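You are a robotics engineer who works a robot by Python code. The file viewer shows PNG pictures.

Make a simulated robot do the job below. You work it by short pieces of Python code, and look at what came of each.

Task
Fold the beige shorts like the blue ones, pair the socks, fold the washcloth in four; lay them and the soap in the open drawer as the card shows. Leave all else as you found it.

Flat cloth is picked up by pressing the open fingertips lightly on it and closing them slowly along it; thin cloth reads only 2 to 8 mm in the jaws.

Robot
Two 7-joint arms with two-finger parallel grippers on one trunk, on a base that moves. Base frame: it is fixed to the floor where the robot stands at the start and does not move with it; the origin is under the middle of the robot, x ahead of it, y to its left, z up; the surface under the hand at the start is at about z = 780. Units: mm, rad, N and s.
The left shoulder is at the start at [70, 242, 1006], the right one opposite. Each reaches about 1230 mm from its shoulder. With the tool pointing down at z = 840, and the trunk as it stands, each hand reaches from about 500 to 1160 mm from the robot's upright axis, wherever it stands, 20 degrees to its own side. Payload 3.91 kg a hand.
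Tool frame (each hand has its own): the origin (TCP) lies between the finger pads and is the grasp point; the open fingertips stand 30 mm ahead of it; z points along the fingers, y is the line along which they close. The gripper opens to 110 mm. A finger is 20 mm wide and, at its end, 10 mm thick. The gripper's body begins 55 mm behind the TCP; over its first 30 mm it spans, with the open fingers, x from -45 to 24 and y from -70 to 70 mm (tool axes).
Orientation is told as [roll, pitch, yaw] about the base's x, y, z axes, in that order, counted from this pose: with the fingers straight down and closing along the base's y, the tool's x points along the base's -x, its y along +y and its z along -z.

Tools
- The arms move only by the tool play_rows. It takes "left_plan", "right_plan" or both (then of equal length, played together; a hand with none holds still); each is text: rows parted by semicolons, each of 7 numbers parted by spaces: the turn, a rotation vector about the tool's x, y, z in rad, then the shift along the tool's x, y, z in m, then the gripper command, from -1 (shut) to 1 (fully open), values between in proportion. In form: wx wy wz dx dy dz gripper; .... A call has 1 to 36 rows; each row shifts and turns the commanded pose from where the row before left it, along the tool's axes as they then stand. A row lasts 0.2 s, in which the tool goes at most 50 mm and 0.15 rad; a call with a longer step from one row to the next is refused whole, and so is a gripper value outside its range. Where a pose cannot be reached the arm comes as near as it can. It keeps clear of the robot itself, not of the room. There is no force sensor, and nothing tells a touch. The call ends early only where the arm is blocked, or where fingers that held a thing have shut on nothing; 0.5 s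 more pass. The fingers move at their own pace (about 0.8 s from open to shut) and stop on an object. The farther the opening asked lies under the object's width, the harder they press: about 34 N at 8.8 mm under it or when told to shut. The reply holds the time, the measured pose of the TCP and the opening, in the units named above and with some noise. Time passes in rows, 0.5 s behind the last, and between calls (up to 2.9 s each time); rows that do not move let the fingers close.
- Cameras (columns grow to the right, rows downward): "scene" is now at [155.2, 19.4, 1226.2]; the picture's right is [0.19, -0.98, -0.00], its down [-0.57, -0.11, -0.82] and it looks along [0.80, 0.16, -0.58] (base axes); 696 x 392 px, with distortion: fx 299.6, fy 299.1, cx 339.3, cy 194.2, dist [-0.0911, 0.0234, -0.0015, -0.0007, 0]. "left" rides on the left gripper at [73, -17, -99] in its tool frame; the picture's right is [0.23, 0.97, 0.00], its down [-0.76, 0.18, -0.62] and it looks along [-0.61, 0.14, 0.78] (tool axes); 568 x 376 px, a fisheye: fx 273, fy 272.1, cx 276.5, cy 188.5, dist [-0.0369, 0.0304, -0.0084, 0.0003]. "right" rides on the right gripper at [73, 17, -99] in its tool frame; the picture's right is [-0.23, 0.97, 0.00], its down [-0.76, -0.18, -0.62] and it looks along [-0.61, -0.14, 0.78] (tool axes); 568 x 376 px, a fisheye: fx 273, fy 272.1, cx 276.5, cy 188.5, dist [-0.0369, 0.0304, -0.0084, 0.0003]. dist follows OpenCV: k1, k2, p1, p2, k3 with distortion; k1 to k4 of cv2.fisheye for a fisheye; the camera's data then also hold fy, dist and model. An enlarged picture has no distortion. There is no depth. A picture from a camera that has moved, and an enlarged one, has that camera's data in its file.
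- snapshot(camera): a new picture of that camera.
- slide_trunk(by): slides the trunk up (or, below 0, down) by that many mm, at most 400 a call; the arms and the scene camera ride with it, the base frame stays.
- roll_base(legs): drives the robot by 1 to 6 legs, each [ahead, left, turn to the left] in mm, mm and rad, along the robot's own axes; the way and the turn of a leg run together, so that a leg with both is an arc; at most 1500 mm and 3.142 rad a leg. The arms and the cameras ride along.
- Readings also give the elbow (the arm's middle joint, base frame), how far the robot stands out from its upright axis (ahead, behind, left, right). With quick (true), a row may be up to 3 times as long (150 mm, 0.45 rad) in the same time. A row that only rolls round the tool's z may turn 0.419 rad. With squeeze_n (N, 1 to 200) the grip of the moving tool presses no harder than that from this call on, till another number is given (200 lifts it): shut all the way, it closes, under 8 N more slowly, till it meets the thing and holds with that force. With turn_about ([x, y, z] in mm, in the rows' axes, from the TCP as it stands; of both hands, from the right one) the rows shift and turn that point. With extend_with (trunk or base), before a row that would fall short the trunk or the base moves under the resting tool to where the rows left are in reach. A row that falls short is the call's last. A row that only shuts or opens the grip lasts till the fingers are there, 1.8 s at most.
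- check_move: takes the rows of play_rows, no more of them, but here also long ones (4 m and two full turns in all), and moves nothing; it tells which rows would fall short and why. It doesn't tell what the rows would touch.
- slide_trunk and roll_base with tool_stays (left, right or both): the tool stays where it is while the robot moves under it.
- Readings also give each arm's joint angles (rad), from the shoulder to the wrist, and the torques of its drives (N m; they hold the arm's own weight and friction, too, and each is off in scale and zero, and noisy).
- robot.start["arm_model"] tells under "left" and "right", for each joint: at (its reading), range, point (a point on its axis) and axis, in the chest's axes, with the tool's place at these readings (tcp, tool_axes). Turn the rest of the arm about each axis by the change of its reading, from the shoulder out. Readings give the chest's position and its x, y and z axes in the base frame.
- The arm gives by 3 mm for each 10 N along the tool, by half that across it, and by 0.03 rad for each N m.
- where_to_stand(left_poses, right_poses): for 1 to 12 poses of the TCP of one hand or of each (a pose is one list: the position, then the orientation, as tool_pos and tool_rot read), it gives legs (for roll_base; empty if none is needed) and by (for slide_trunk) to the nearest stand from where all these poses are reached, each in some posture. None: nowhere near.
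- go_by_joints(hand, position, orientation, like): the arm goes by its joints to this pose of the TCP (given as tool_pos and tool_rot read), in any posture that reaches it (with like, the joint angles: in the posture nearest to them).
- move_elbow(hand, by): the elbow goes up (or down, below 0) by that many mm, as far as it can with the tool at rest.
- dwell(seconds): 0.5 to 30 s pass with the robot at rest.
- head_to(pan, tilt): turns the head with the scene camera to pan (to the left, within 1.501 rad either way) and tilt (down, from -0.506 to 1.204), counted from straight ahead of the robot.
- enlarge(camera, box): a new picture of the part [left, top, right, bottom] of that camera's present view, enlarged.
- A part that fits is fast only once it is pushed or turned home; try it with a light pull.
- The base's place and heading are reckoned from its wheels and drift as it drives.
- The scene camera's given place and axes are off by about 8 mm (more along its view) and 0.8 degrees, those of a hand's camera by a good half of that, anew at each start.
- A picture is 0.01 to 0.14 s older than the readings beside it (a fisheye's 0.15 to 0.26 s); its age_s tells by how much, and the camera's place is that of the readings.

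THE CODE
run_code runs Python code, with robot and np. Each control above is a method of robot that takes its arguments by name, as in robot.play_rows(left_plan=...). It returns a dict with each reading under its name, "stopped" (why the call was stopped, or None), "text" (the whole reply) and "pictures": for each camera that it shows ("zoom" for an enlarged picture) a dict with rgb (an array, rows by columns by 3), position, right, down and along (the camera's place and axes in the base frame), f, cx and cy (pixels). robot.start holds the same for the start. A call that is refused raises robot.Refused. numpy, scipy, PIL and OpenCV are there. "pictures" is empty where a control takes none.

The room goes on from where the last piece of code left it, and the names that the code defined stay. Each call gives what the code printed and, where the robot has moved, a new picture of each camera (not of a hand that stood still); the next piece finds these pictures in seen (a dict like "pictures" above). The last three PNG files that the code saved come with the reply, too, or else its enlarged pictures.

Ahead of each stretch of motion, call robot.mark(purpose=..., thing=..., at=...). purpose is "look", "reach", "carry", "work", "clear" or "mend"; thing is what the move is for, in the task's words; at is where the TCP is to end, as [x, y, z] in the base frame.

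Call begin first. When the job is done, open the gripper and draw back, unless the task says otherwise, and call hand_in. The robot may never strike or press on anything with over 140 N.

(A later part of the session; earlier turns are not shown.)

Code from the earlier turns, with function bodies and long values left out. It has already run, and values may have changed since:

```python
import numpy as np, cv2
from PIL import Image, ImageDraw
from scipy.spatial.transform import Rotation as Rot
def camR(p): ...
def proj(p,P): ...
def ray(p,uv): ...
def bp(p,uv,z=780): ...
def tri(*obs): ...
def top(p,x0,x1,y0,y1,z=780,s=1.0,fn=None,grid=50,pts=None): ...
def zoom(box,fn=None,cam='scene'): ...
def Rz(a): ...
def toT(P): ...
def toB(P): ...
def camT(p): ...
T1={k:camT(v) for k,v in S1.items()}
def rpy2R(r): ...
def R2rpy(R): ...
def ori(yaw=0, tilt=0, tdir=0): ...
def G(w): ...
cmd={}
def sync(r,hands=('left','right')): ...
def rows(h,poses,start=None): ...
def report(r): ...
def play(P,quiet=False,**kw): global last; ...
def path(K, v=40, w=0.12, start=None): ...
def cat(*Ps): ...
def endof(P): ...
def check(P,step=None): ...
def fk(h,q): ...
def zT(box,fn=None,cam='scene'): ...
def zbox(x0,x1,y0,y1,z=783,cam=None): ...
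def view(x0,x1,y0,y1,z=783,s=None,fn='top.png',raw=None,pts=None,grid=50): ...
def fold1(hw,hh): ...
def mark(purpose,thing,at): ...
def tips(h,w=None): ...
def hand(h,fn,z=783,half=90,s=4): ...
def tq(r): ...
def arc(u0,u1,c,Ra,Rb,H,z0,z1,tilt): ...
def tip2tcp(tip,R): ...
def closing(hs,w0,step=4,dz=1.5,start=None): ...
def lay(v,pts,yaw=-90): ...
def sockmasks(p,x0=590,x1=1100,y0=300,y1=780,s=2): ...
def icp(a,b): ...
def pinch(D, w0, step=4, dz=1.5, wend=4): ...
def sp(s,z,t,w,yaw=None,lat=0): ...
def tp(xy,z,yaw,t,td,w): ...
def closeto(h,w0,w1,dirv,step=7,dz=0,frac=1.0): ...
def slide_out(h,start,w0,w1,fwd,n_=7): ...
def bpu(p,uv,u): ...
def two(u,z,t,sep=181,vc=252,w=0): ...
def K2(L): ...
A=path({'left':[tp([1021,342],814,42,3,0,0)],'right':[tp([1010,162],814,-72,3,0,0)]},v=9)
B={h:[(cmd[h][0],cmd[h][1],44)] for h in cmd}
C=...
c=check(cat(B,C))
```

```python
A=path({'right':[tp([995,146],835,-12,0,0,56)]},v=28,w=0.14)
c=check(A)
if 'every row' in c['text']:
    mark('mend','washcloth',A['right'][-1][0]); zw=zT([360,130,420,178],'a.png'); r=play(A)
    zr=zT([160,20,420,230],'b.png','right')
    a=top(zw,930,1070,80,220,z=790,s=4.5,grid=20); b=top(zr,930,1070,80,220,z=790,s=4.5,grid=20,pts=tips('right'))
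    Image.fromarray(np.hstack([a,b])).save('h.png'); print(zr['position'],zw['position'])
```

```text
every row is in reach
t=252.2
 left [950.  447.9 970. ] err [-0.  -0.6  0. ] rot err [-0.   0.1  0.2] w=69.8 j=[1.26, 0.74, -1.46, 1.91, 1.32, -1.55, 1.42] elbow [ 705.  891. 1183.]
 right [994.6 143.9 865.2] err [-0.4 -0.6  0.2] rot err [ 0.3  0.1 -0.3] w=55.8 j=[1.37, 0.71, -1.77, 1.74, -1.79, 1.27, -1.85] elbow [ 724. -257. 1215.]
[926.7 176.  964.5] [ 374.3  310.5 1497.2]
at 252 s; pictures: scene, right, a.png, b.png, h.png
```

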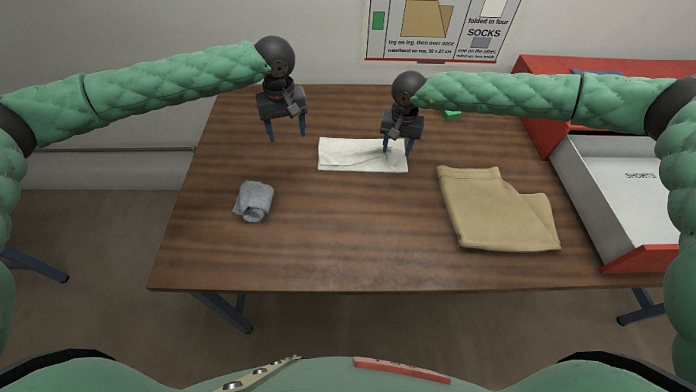

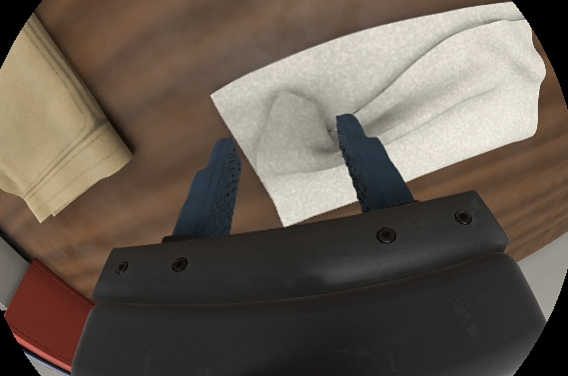

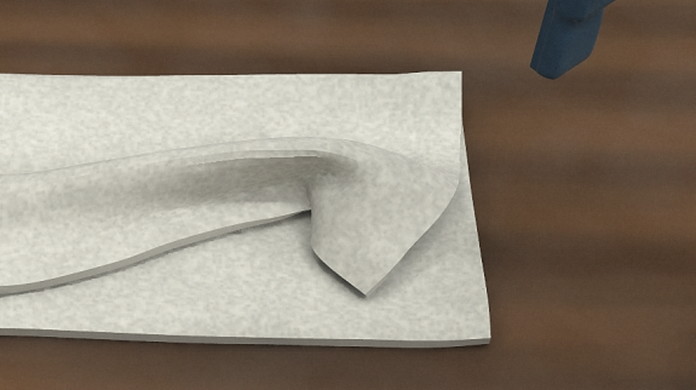

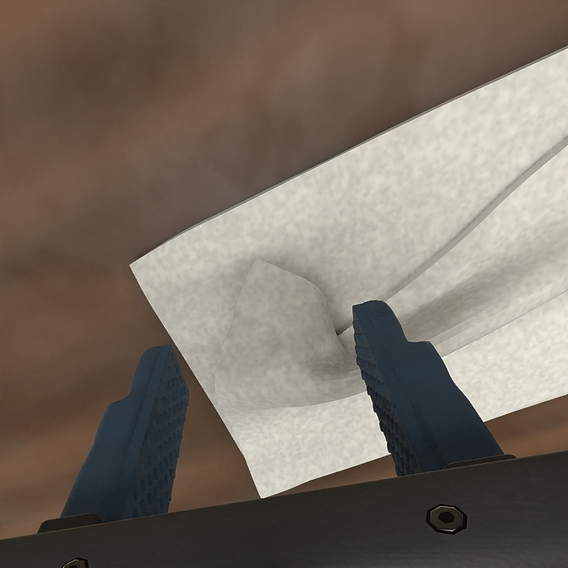

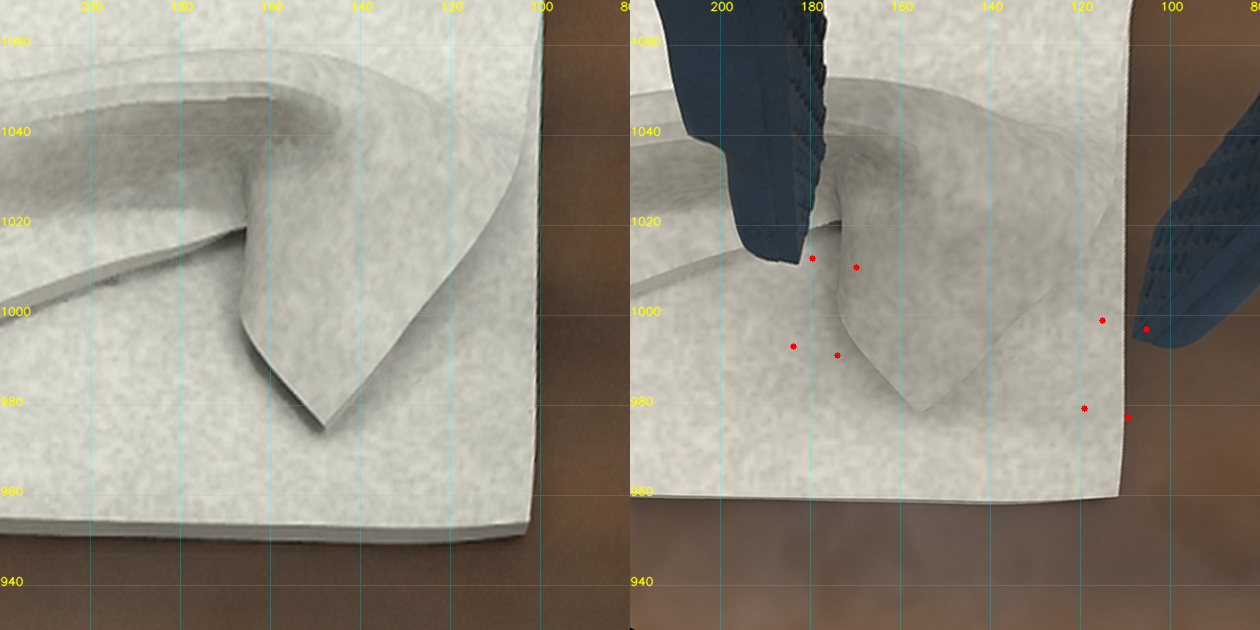

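```python
A=path({'right':[tp([1002,146],788.5,-12,0,0,56)]},v=14)
r=play(A,quiet=True)
P=closeto('right',56,14,[0,0],step=6,dz=1.2); e=P['right'][-1]; P['right']+=[(e[0],e[1],0)]
r=play(P)
zr=zT([160,20,420,230],'b.png','right'); zw=zT([350,110,430,178],'a.png')
```

```text
t=257.4
 left [949.9 447.9 970. ] err [-0.1 -0.6  0. ] rot err [-0.   0.1  0.1] w=69.8 j=[1.26, 0.74, -1.46, 1.91, 1.32, -1.55, 1.42] elbow [ 705.  891. 1184.]
 right [1001.9  144.5  820. ] err [-0.1 -0.   0.3] rot err [-0.1  0.1 -0.3] w=4.5 j=[1.32, 0.68, -1.78, 1.67, -1.82, 1.23, -1.87] elbow [ 729. -244. 1192.]
at 257 s; pictures: scene, right, b.png, a.png
```

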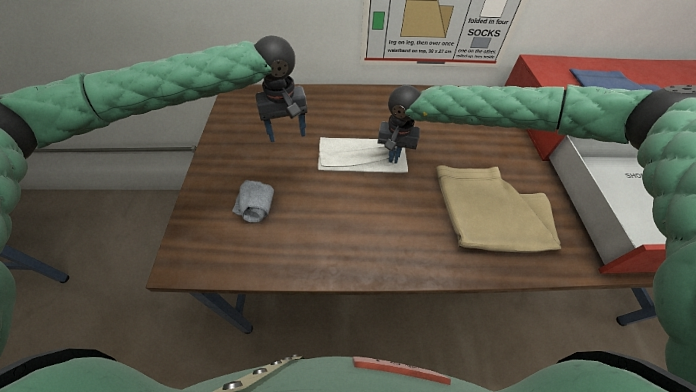

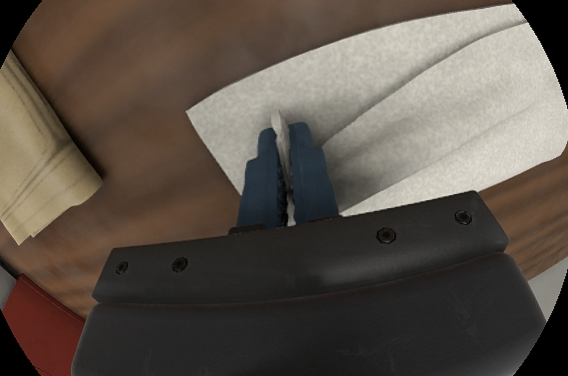

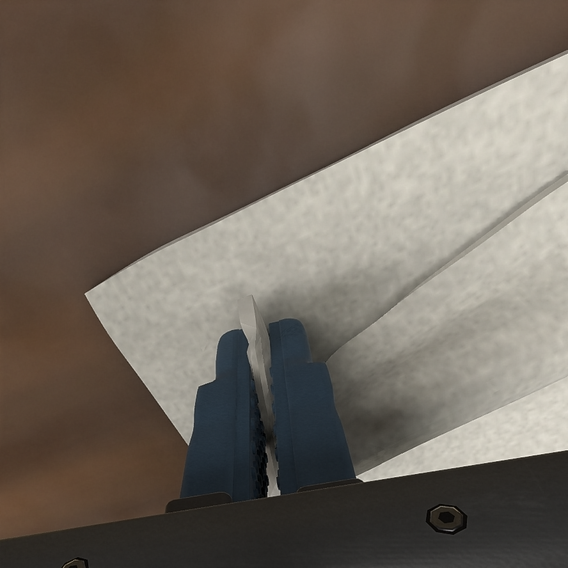

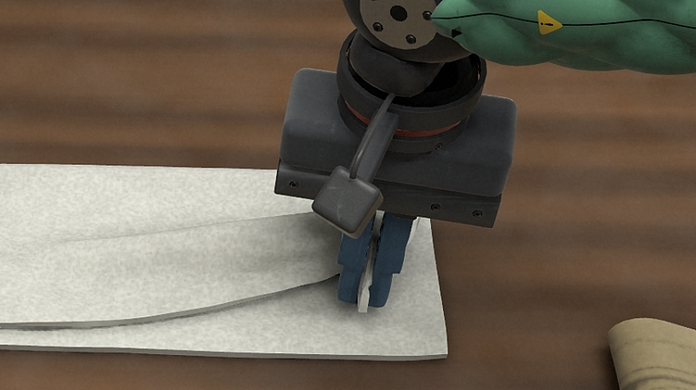

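```python
A=path({'right':[tp([988,131],803,14,0,0,0),tp([972,117],796,40,0,0,0)]},v=8,w=0.13)
c=check(A)
if 'every row' in c['text']:
    mark('mend','washcloth',A['right'][-1][0]); r=play(A)
    zr=zT([160,20,460,230],'b.png','right'); zw=view(900,1160,70,420,s=2.6,raw='a.png',z=788)
```

```text
every row is in reach
t=259.7
 left [950.  447.6 969.9] err [ 0.  -0.9 -0.1] rot err [-0.   0.1  0.1] w=69.8 j=[1.26, 0.74, -1.46, 1.91, 1.32, -1.55, 1.42] elbow [ 705.  891. 1184.]
 right [972.  114.7 826.2] err [ 0.  -0.8  0.2] rot err [0.2 0.1 0. ] w=4.2 j=[1.37, 0.75, -1.85, 1.76, -1.81, 1.19, -2.76] elbow [ 710. -274. 1216.]
at 260 s; pictures: scene, right, b.png, a.png, top.png
```

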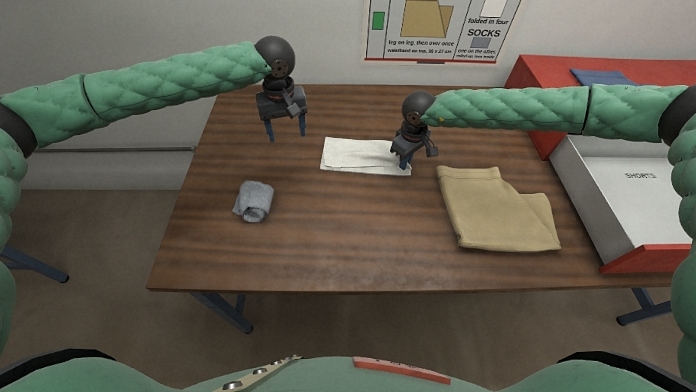

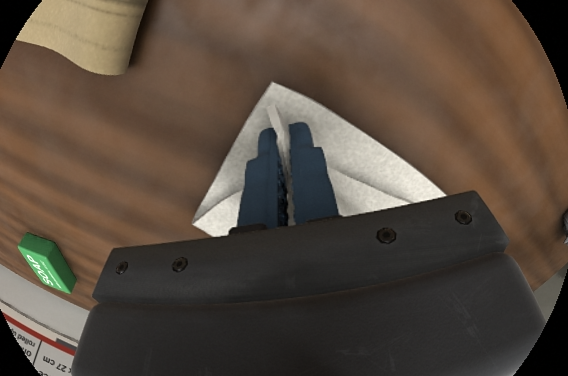

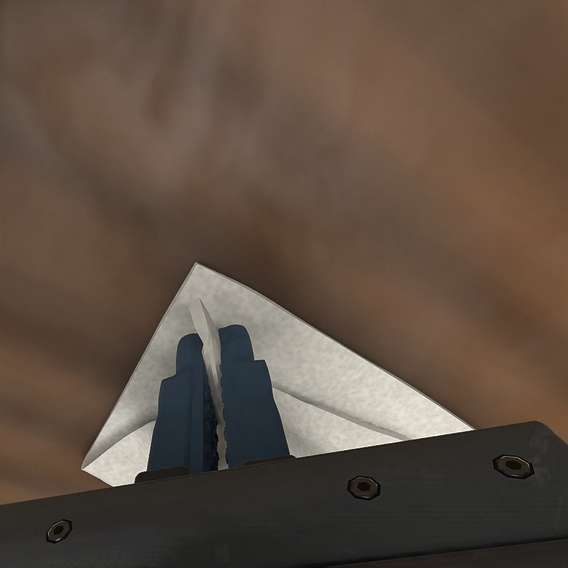

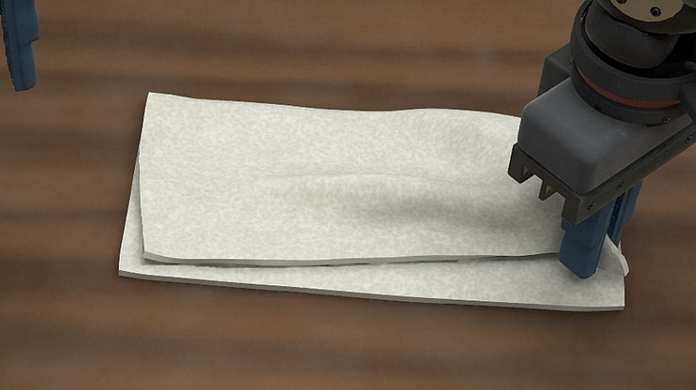

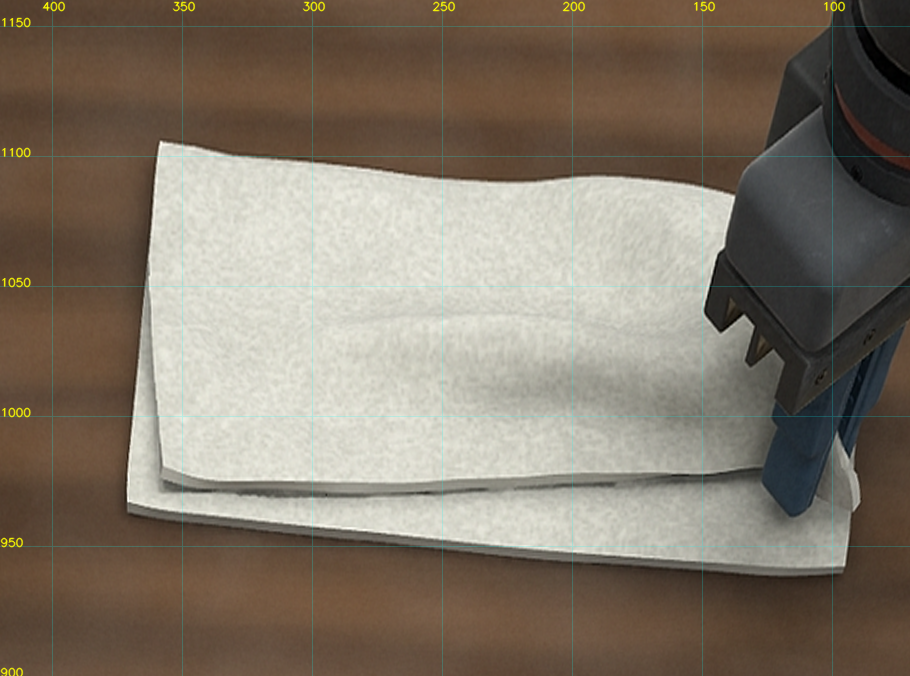

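```python
A=path({'right':[tp([980,124],838,36,0,0,0),tp([962,120],822,30,0,0,0),tp([951,116],799,28,0,0,0)]},v=[14,10,8],w=0.13)
c=check(A)
if 'every row' in c['text']:
    mark('mend','washcloth',A['right'][-1][0]); r=play(A)
    zr=zT([160,20,460,230],'b.png','right'); zw=view(900,1160,70,420,s=2.6,raw='a.png',z=788)
```

```text
every row is in reach
t=262.2
 left [949.8 447.6 970. ] err [-0.2 -0.9  0. ] rot err [-0.   0.1  0.1] w=69.8 j=[1.26, 0.74, -1.46, 1.91, 1.32, -1.55, 1.42] elbow [ 705.  891. 1184.]
 right [950.7 114.4 828.9] err [-0.3 -0.1 -0.1] rot err [ 0.2 -0.1  0. ] w=4.2 j=[1.37, 0.78, -1.85, 1.81, -1.84, 1.19, -2.52] elbow [ 703. -283. 1216.]
at 262 s; pictures: scene, right, b.png, a.png, top.png
```

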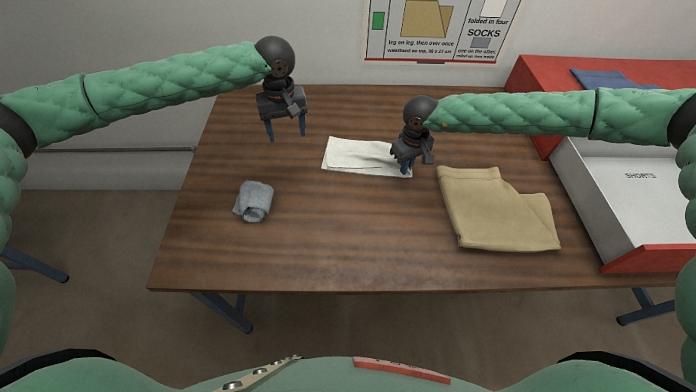

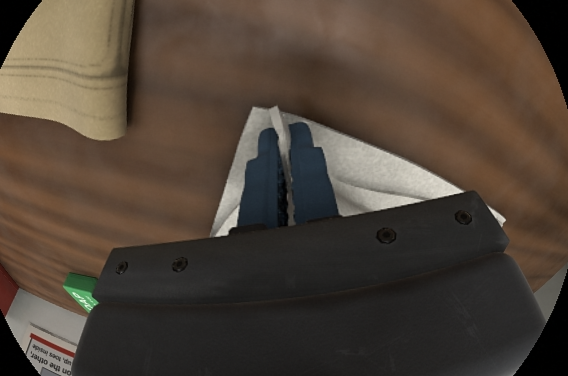

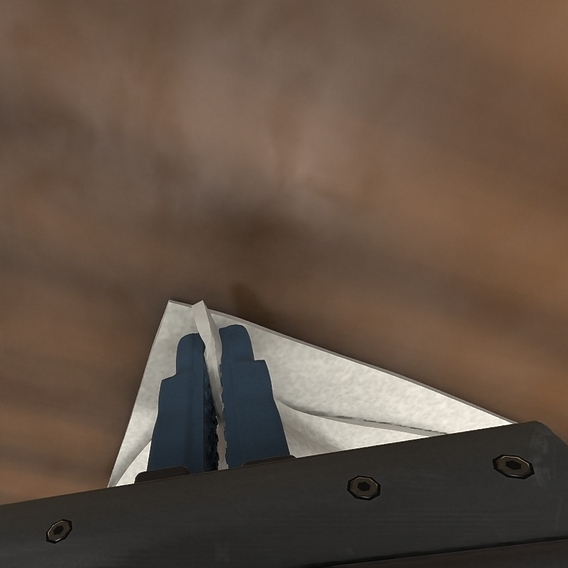

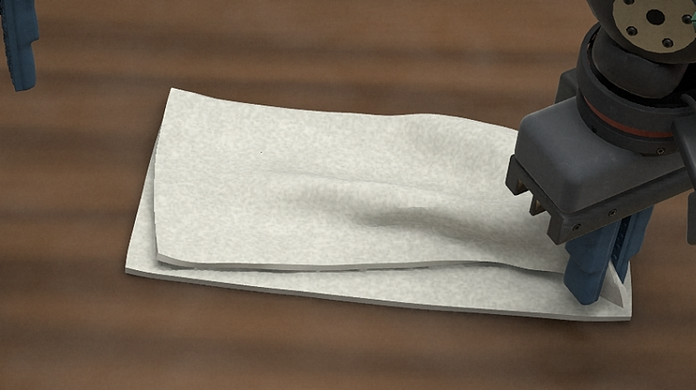

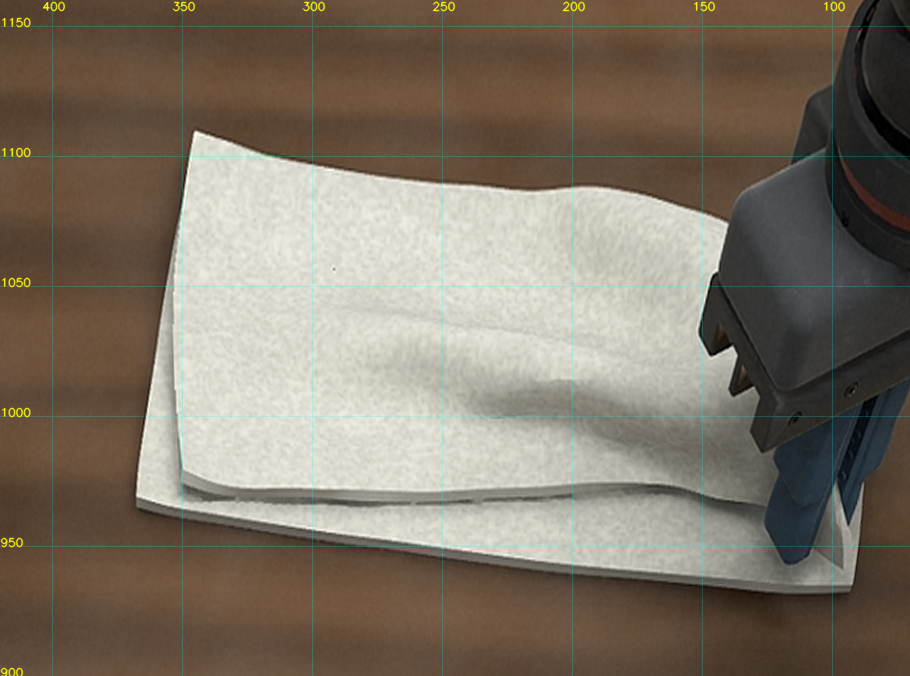

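```python
e=cmd['right']; B={'right':[(e[0]+[0,0,-2],e[1],52)]}
C=path({'right':[tp([948,112],835,22,0,0,56),tp([965,90],915,-8,0,0,64)]},v=[18,32],w=0.14,start=endof(B))
mark('clear','washcloth',C['right'][-1][0]); r=play(cat(B,C))
zw=view(900,1160,50,400,s=2.6,raw='a.png',z=788)
```

```text
t=264.6
 left [950.  447.3 970. ] err [-0.  -1.2  0. ] rot err [0.1 0.1 0.1] w=69.8 j=[1.26, 0.74, -1.46, 1.91, 1.32, -1.55, 1.42] elbow [ 705.  891. 1184.]
 right [965.1  87.7 945. ] err [ 0.1 -0.8  0. ] rot err [0. 0. 0.] w=65.2 j=[1.47, 0.85, -1.76, 1.88, -1.73, 1.33, -1.95] elbow [ 682. -315. 1264.]
at 265 s; pictures: scene, right, a.png, top.png
```

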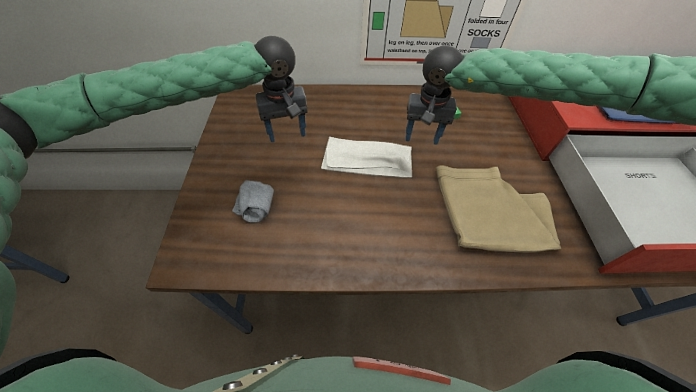

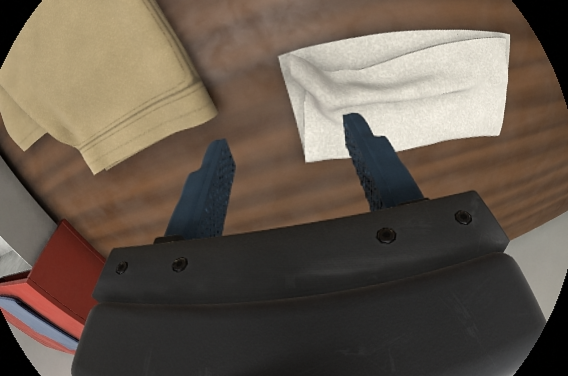

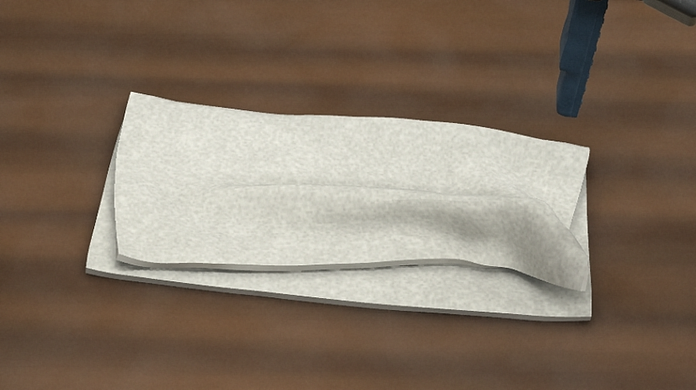

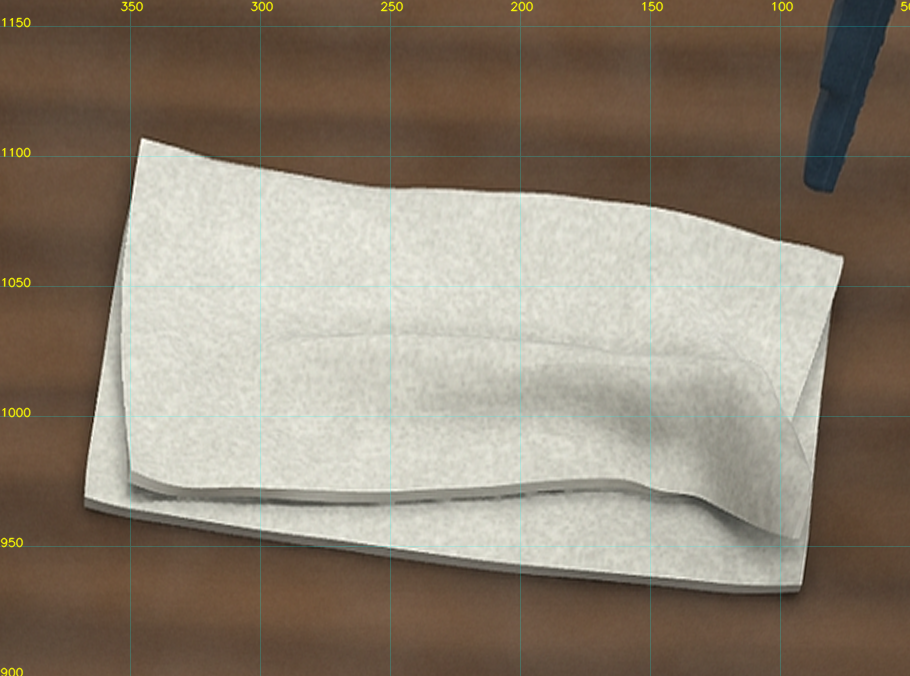

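```python
gW=np.array([1023,221.]); gS=np.array([850,563.])
A=path({'left':[tp(gS+[8,-8],885,2,0,0,110),tp(gS,835,0,0,0,110),tp(gS,781.5,0,0,0,110)],
        'right':[tp(gW+[-5,-15],860,-7.5,0,0,62),tp(gW,815,-7.5,0,0,62),tp(gW,783.5,-7.5,0,0,62)]},v=[35,24,13],w=0.14)
c=check(A)
if 'every row' in c['text']:
    mark('reach','washcloth and socks',A['right'][-1][0]); r=play(A); tq(r)
    zl=zT([120,20,440,240],'a.png','left'); zr=zT([120,20,440,240],'b.png','right')
```

```text
every row is in reach
t=267.3
 left [849.3 560.8 815.6] err [-0.7 -0.7  4.1] rot err [-0.6 -0.1  0.1] w=110.0 j=[1.07, 0.96, -1.58, 2.02, 1.12, -1.32, 1.11] elbow [ 597.  977. 1146.]
 right [1022.9  220.5  818.1] err [-0.1  1.   4.6] rot err [-0.2 -0.1  0.1] w=62.0 j=[1.33, 0.55, -1.79, 1.58, -1.8, 1.23, -1.91] elbow [ 768. -180. 1187.]
{'left': [29.8, 16.1, 11.6, 5.2, -0.3, -0.7, -0.3], 'right': [30.1, -0.9, 14.5, 4.8, 0.7, 0.3, 0.2]}
at 268 s; pictures: scene, right, left, a.png, b.png
```

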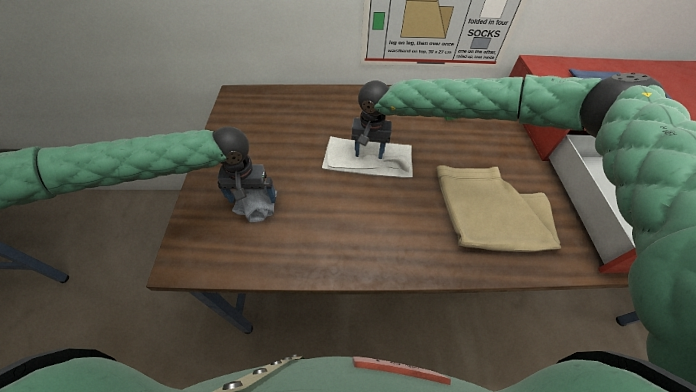

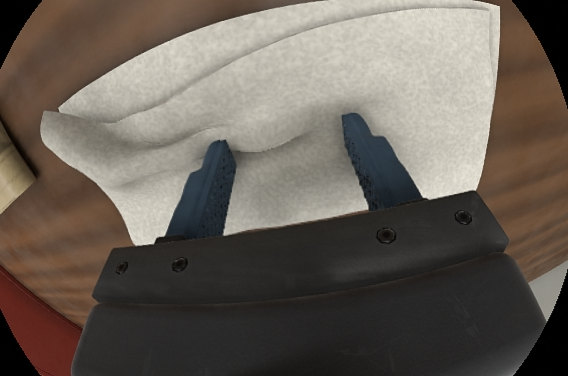

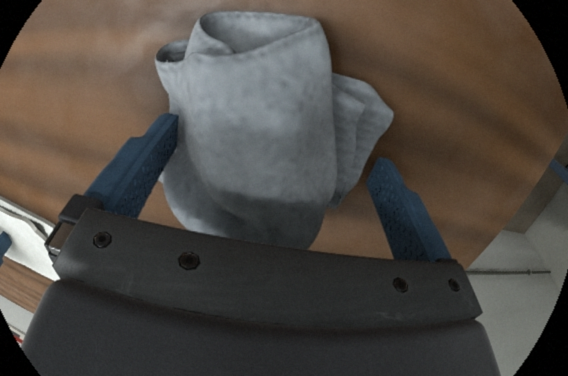

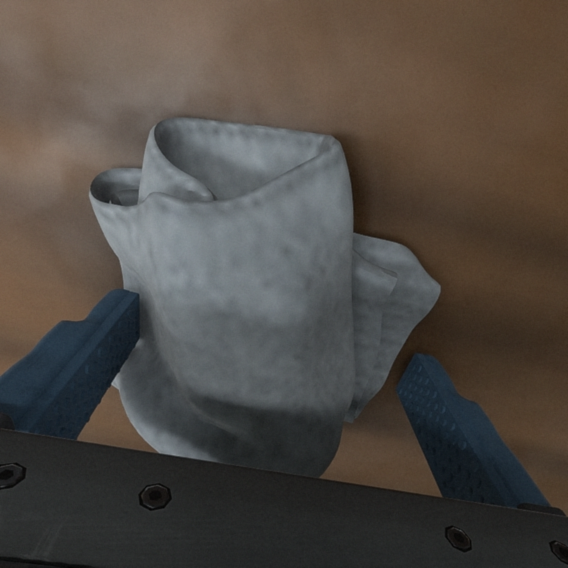

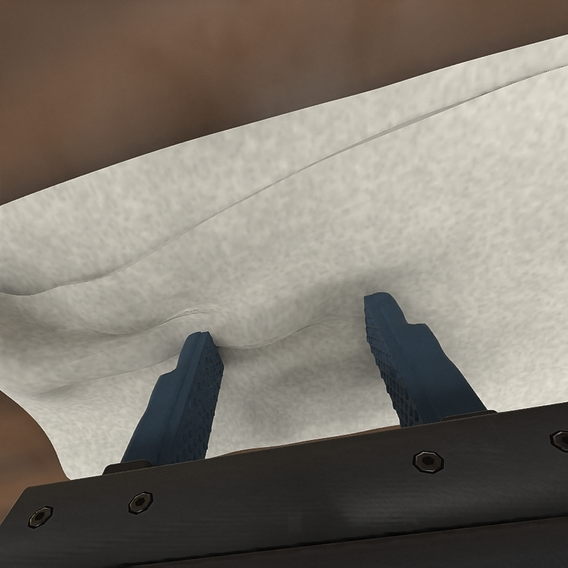

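```python
Pr=pinch({'right':None},62,step=4,dz=2)['right']; n_=len(Pr)
Pl=[]
for i in range(n_):
    s=(i+1)/n_; w=110-(110-34)*max(0,(i-0.5)/(n_-1.5)); t=2.5*min(1,(i+1)/2)
    Pl.append(tp(gS+[0,-10*s],781.8+1.5*s,0,t,-90,w))
mark('work','washcloth and socks',Pr[-1][0]); r=play({'left':Pl,'right':Pr}); tq(r)
zl=zT([120,0,440,240],'a.png','left'); zr=zT([120,0,440,240],'b.png','right'); zoom([205,130,445,240],'c.png');
```

```text
t=272.9
 left [849.6 552.9 814.9] err [-0.4  0.1  1.6] rot err [-0.2 -0.1 -0.2] w=33.5 j=[1.06, 0.96, -1.56, 2.02, 1.14, -1.29, 1.1] elbow [ 596.  977. 1143.]
 right [1023.7  220.4  818.8] err [0.7 0.9 3.3] rot err [-0.3  0.3 -0.3] w=10.0 j=[1.34, 0.55, -1.79, 1.58, -1.79, 1.24, -1.91] elbow [ 768. -180. 1187.]
{'left': [33.6, 15.1, 15.5, 6.6, -0.1, 0.0, -0.3], 'right': [31.8, -1.4, 16.6, 4.9, 0.5, -0.1, 0.1]}
at 273 s; pictures: scene, right, left, a.png, b.png, c.png
```

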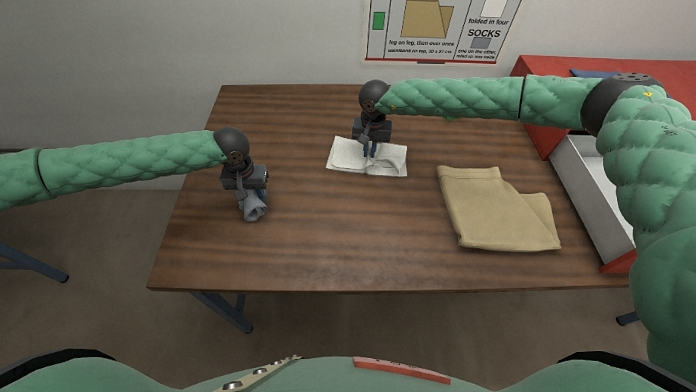

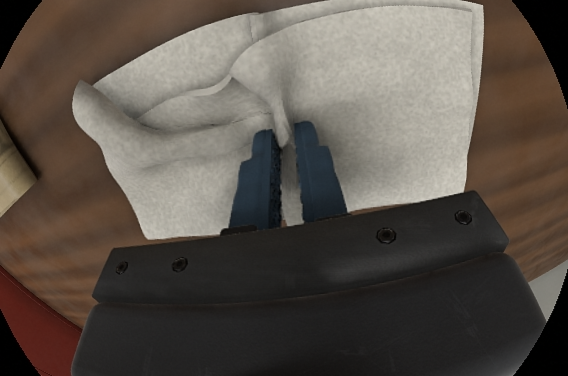

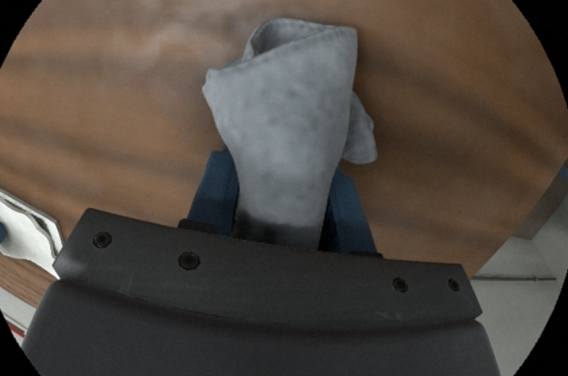

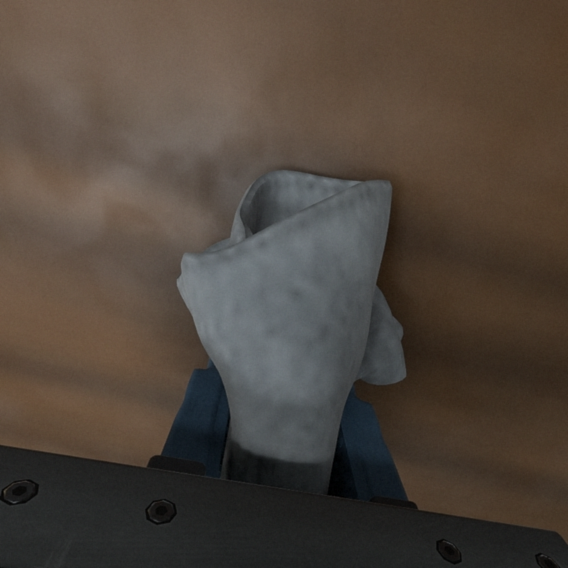

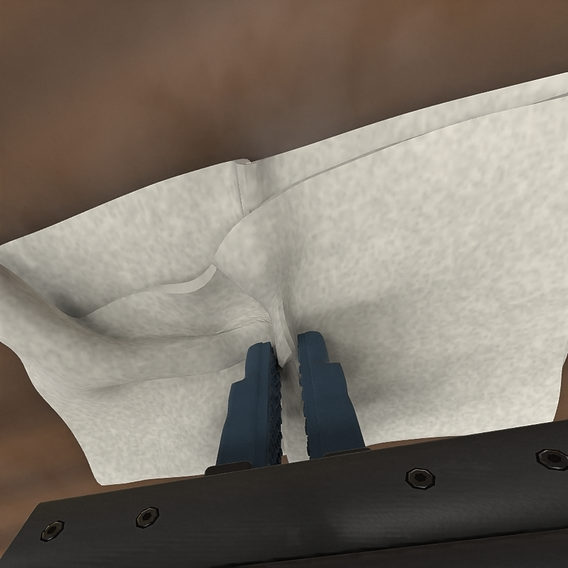

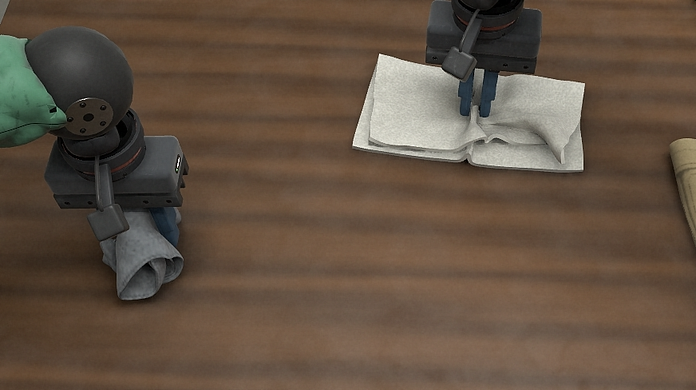

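```python
A=path({'left':[tp([850,554],800,0,2,-90,26),tp([845,550],860,0,0,0,26),tp([835,540],945,-8,0,0,26)],
        'right':[tp([1023,221],815,-7.5,0,0,0),tp([1005,215],880,-7.5,0,0,0),tp([975,200],950,-7.5,0,0,0)]},v=[12,24,28])
c=check(A)
if 'every row' in c['text']:
    mark('work','washcloth',A['right'][-1][0]); r=play(A)
    zoom([190,100,290,200],'a.png'); zoom([330,95,430,190],'b.png'); zT([140,0,440,240],'c.png','right');
```

```text
every row is in reach
t=276.0
 left [834.8 537.  975.7] err [-0.2 -1.5  0.7] rot err [-0.1  0.   0.2] w=27.2 j=[1.25, 0.99, -1.49, 2.2, 1.31, -1.52, 1.06] elbow [ 608.  987. 1206.]
 right [974.9 197.5 980.3] err [-0.1 -1.   0.3] rot err [-0.2  0.1 -0.1] w=9.5 j=[1.5, 0.68, -1.73, 1.85, -1.69, 1.39, -1.83] elbow [ 744. -243. 1271.]
at 277 s; pictures: scene, right, left, a.png, b.png, c.png
```

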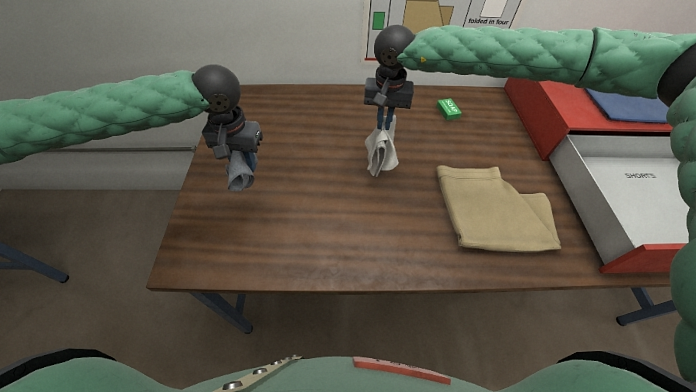

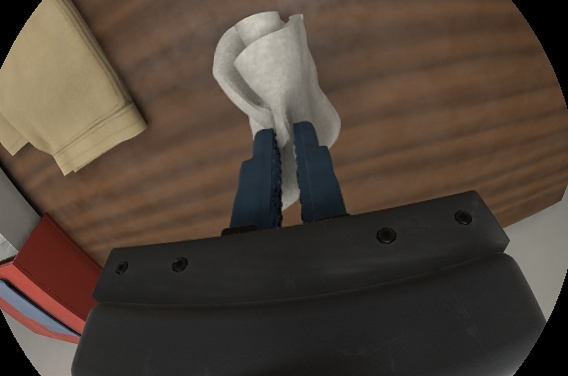

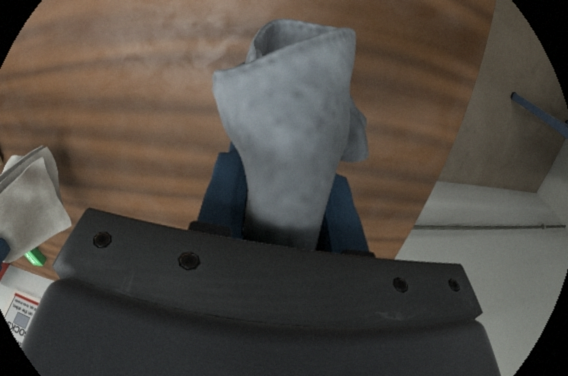

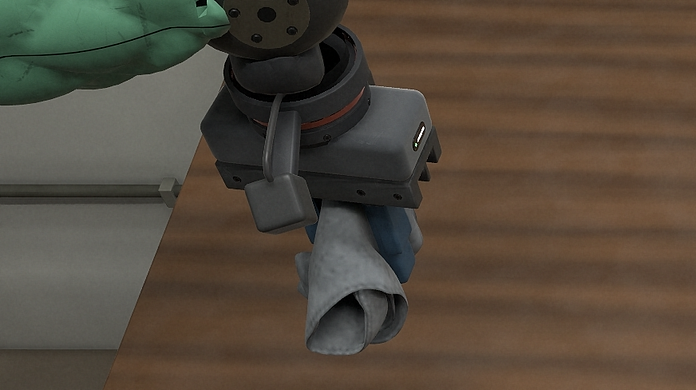

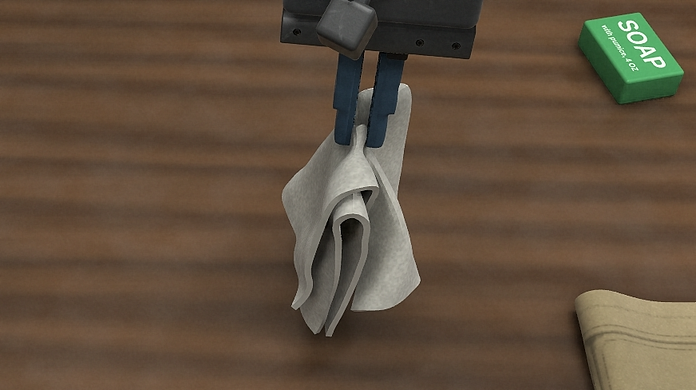

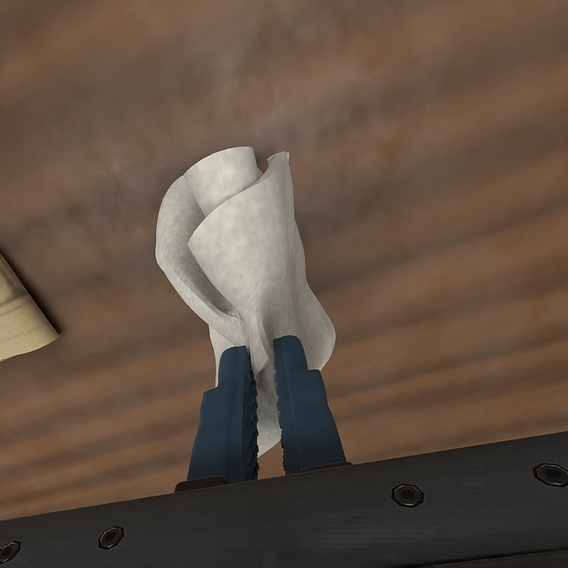

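```python
a=top(T1['right'],-700,1500,-2600,0,z=0,s=0.3,grid=200); b=top(T1['scene'],-700,1500,-2600,0,z=0,s=0.3,grid=200)
Image.fromarray(np.hstack([a,b])).save('floor.png')
zT([0,110,110,280],'b.png','left');
```

```text
at 278 s; pictures: floor.png, b.png
```

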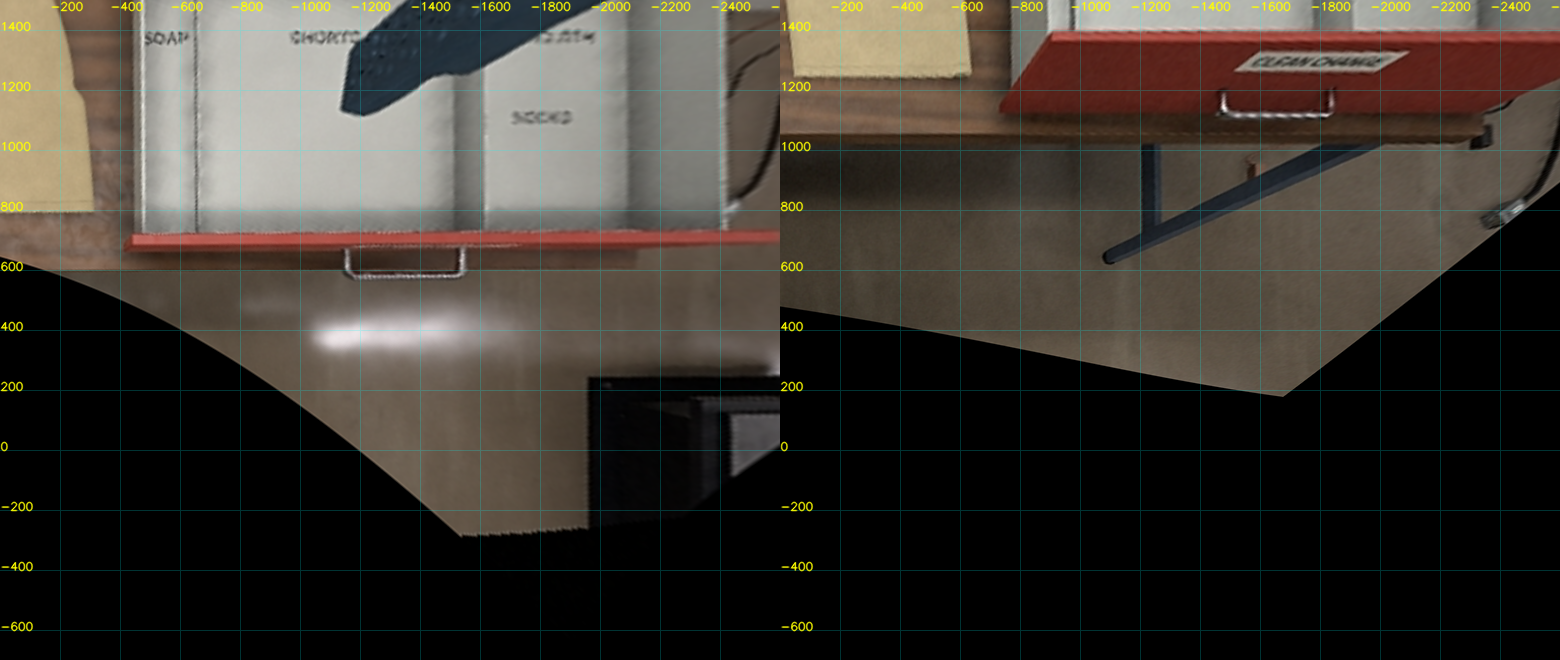

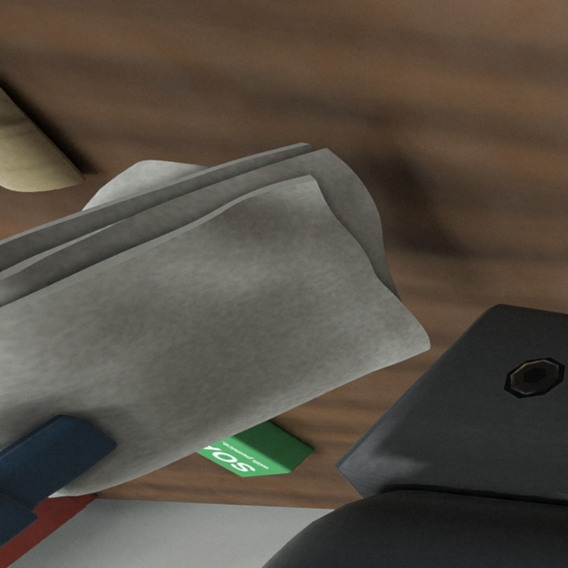

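```python
A=path({'left':[tp([790,520],1040,-35,0,0,26)],'right':[tp([915,130],1075,-4,0,0,0)]},v=32,w=0.13)
c=check(A)
if 'every row' in c['text']:
    mark('carry','washcloth and socks',[915,-780,1105]); r=play(A)
    r=robot.roll_base(legs=[[0,-900,0]]); last=r; print(r['stopped'],r['robot x, y, heading'],toT([*r['robot x, y, heading'][:2],0]))
    sync(r); report(r)
```

```text
every row is in reach
t=280.9
 left [ 789.5  516.7 1070.3] err [-0.5 -1.8  0.3] rot err [-0.1 -0.1 -0.1] w=27.0 j=[1.38, 1.0, -1.45, 2.33, 1.46, -1.61, 0.7] elbow [ 616.  990. 1249.]
 right [ 914.3  128.  1105.7] err [-0.7 -0.5  0.7] rot err [ 0.1 -0.1  0. ] w=9.2 j=[1.64, 0.87, -1.67, 2.05, -1.56, 1.51, -1.89] elbow [ 679. -320. 1330.]
None [316.1, -573.7, 0.134] [ 225.  -615.2    0. ]
t=306.9
 left [ 785.7 -421.1 1070.9] err [0. 0. 0.] rot err [0. 0. 0.] w=27.0 j=[1.38, 1.0, -1.45, 2.33, 1.46, -1.61, 0.7] elbow [ 622.   56. 1249.]
 right [ 902.8 -811.6 1105.3] err [0. 0. 0.] rot err [0. 0. 0.] w=9.2 j=[1.64, 0.87, -1.67, 2.05, -1.56, 1.51, -1.89] elbow [  659. -1254.  1330.]
at 307 s; pictures: scene, right, left
```

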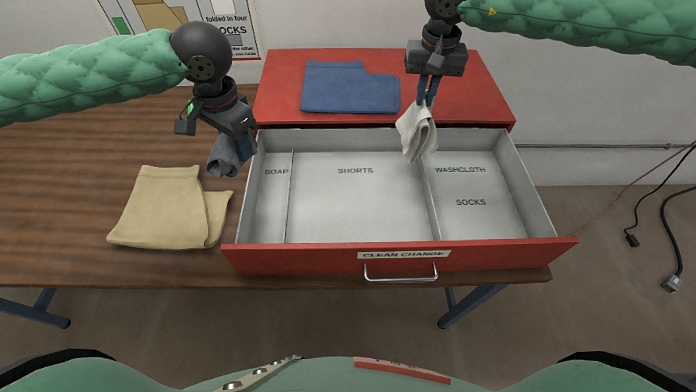

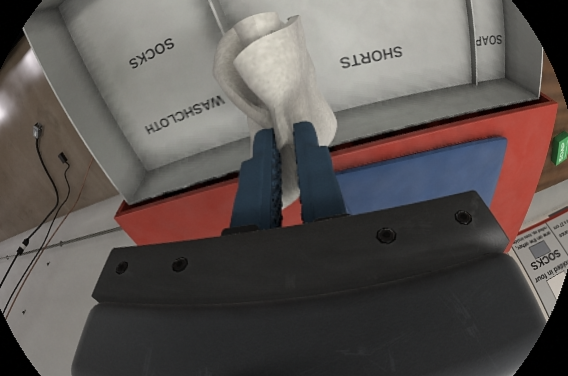

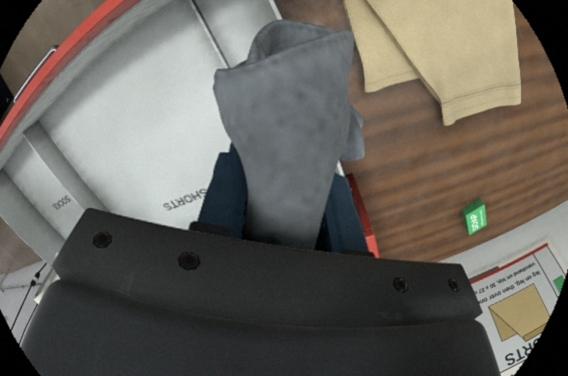

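```python
T5={k:camT(v) for k,v in seen.items()}
zd1=zT([400,115,590,250],'a.png'); zd2=zT([210,115,400,250],'b.png')
top(T5['scene'],560,1150,-1250,-300,z=795,s=1.3,fn='top.png')
```

```text
at 307 s; pictures: a.png, b.png, top.png
```

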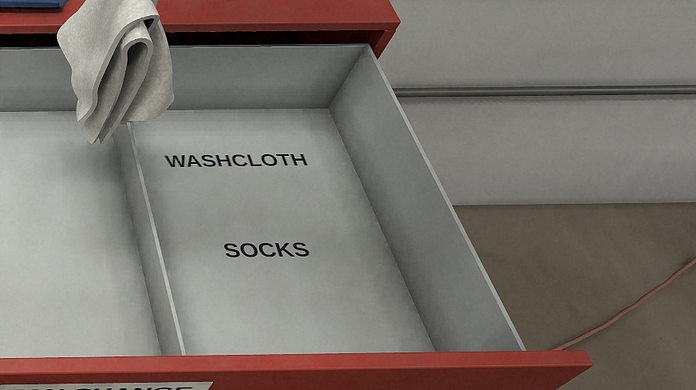

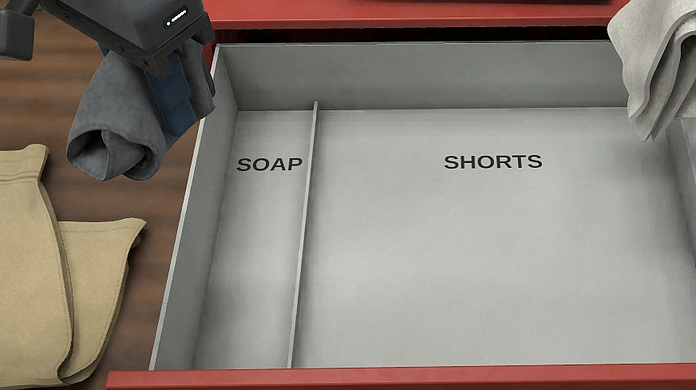

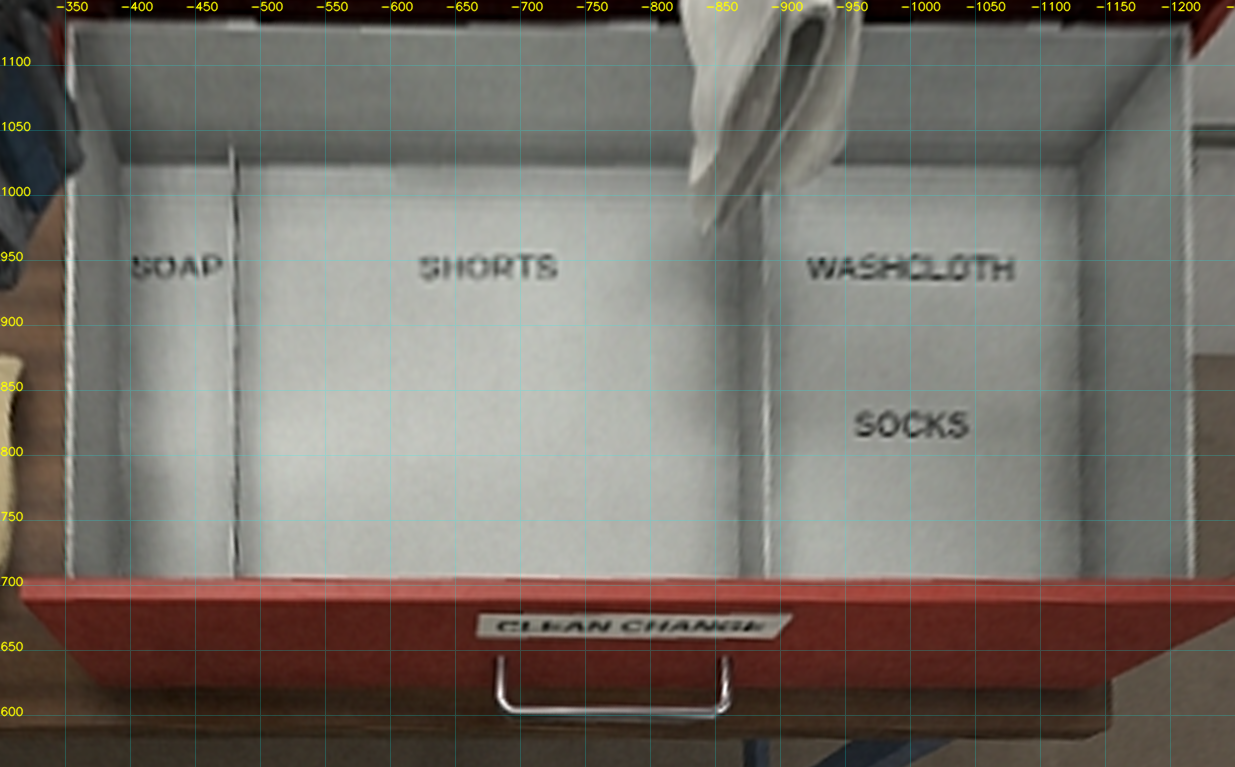

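```python
# correct the right camera's small mount error, judged from its own fingertips
def fixR(p):
    q=dict(p); Rc=camR(p); M=Rot.from_rotvec(np.array([0,0.018,0])).as_matrix()
    Rc=M@Rc; q['right'],q['down'],q['along']=Rc; q['position']=np.array(p['position'])-Rc[0]*2.3; return q
zr=zT([110,20,420,150],None,'right'); zh=zT([255,150,500,215],None)
def best(pa,pb,box,zs):
    out=[]
    for z in zs:
        a=cv2.cvtColor(top(pa,*box,z=z,s=2,grid=0),cv2.COLOR_RGB2GRAY).astype(np.float32); b=cv2.cvtColor(top(pb,*box,z=z,s=2,grid=0),cv2.COLOR_RGB2GRAY).astype(np.float32)
        m=cv2.matchTemplate(a,b[30:-30,30:-30],cv2.TM_CCOEFF_NORMED); i=np.unravel_index(m.argmax(),m.shape); out.append((z,round(float(m.max()),2),(30-i[0])/2,(30-i[1])/2))
    return out
for nm,box in (('shorts',(905,985,-745,-605)),('socks',(785,860,-1065,-935))):
    print(nm,best(zh,zr,box,[785,795,805])); print(nm,'fixed',best(zh,fixR(zr),box,[785,795,805]))
# same test on the table, where z is known
zl=zT([340,0,540,140],None,'left'); zs_=zT([100,155,240,255],None)
print('table, left cam',best(zs_,zl,(840,1000,-330,-150),[780,790,800]))
a=top(zs_,660,1020,-360,40,z=790,s=2,fn='top.png')
```

```text
shorts [(785, 0.97, np.float64(7.5), np.float64(-11.0)), (795, 0.97, np.float64(2.0), np.float64(-7.5)), (805, 0.94, np.float64(-3.5), np.float64(-3.5))]
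shorts fixed [(785, 0.97, np.float64(9.5), np.float64(-1.5)), (795, 0.95, np.float64(3.5), np.float64(2.0)), (805, 0.91, np.float64(-2.0), np.float64(5.5))]
socks [(785, 0.96, np.float64(6.0), np.float64(-10.5)), (795, 0.97, np.float64(-0.5), np.float64(-10.0)), (805, 0.93, np.float64(-7.0), np.float64(-9.5))]
socks fixed [(785, 0.95, np.float64(11.5), np.float64(-1.5)), (795, 0.98, np.float64(4.5), np.float64(-1.0)), (805, 0.97, np.float64(-2.5), np.float64(-0.5))]
table, left cam [(780, 0.91, np.float64(-0.5), np.float64(0.5)), (790, 0.89, np.float64(-3.5), np.float64(-0.5)), (800, 0.87, np.float64(-6.5), np.float64(-1.5))]
at 307 s; pictures: top.png
```

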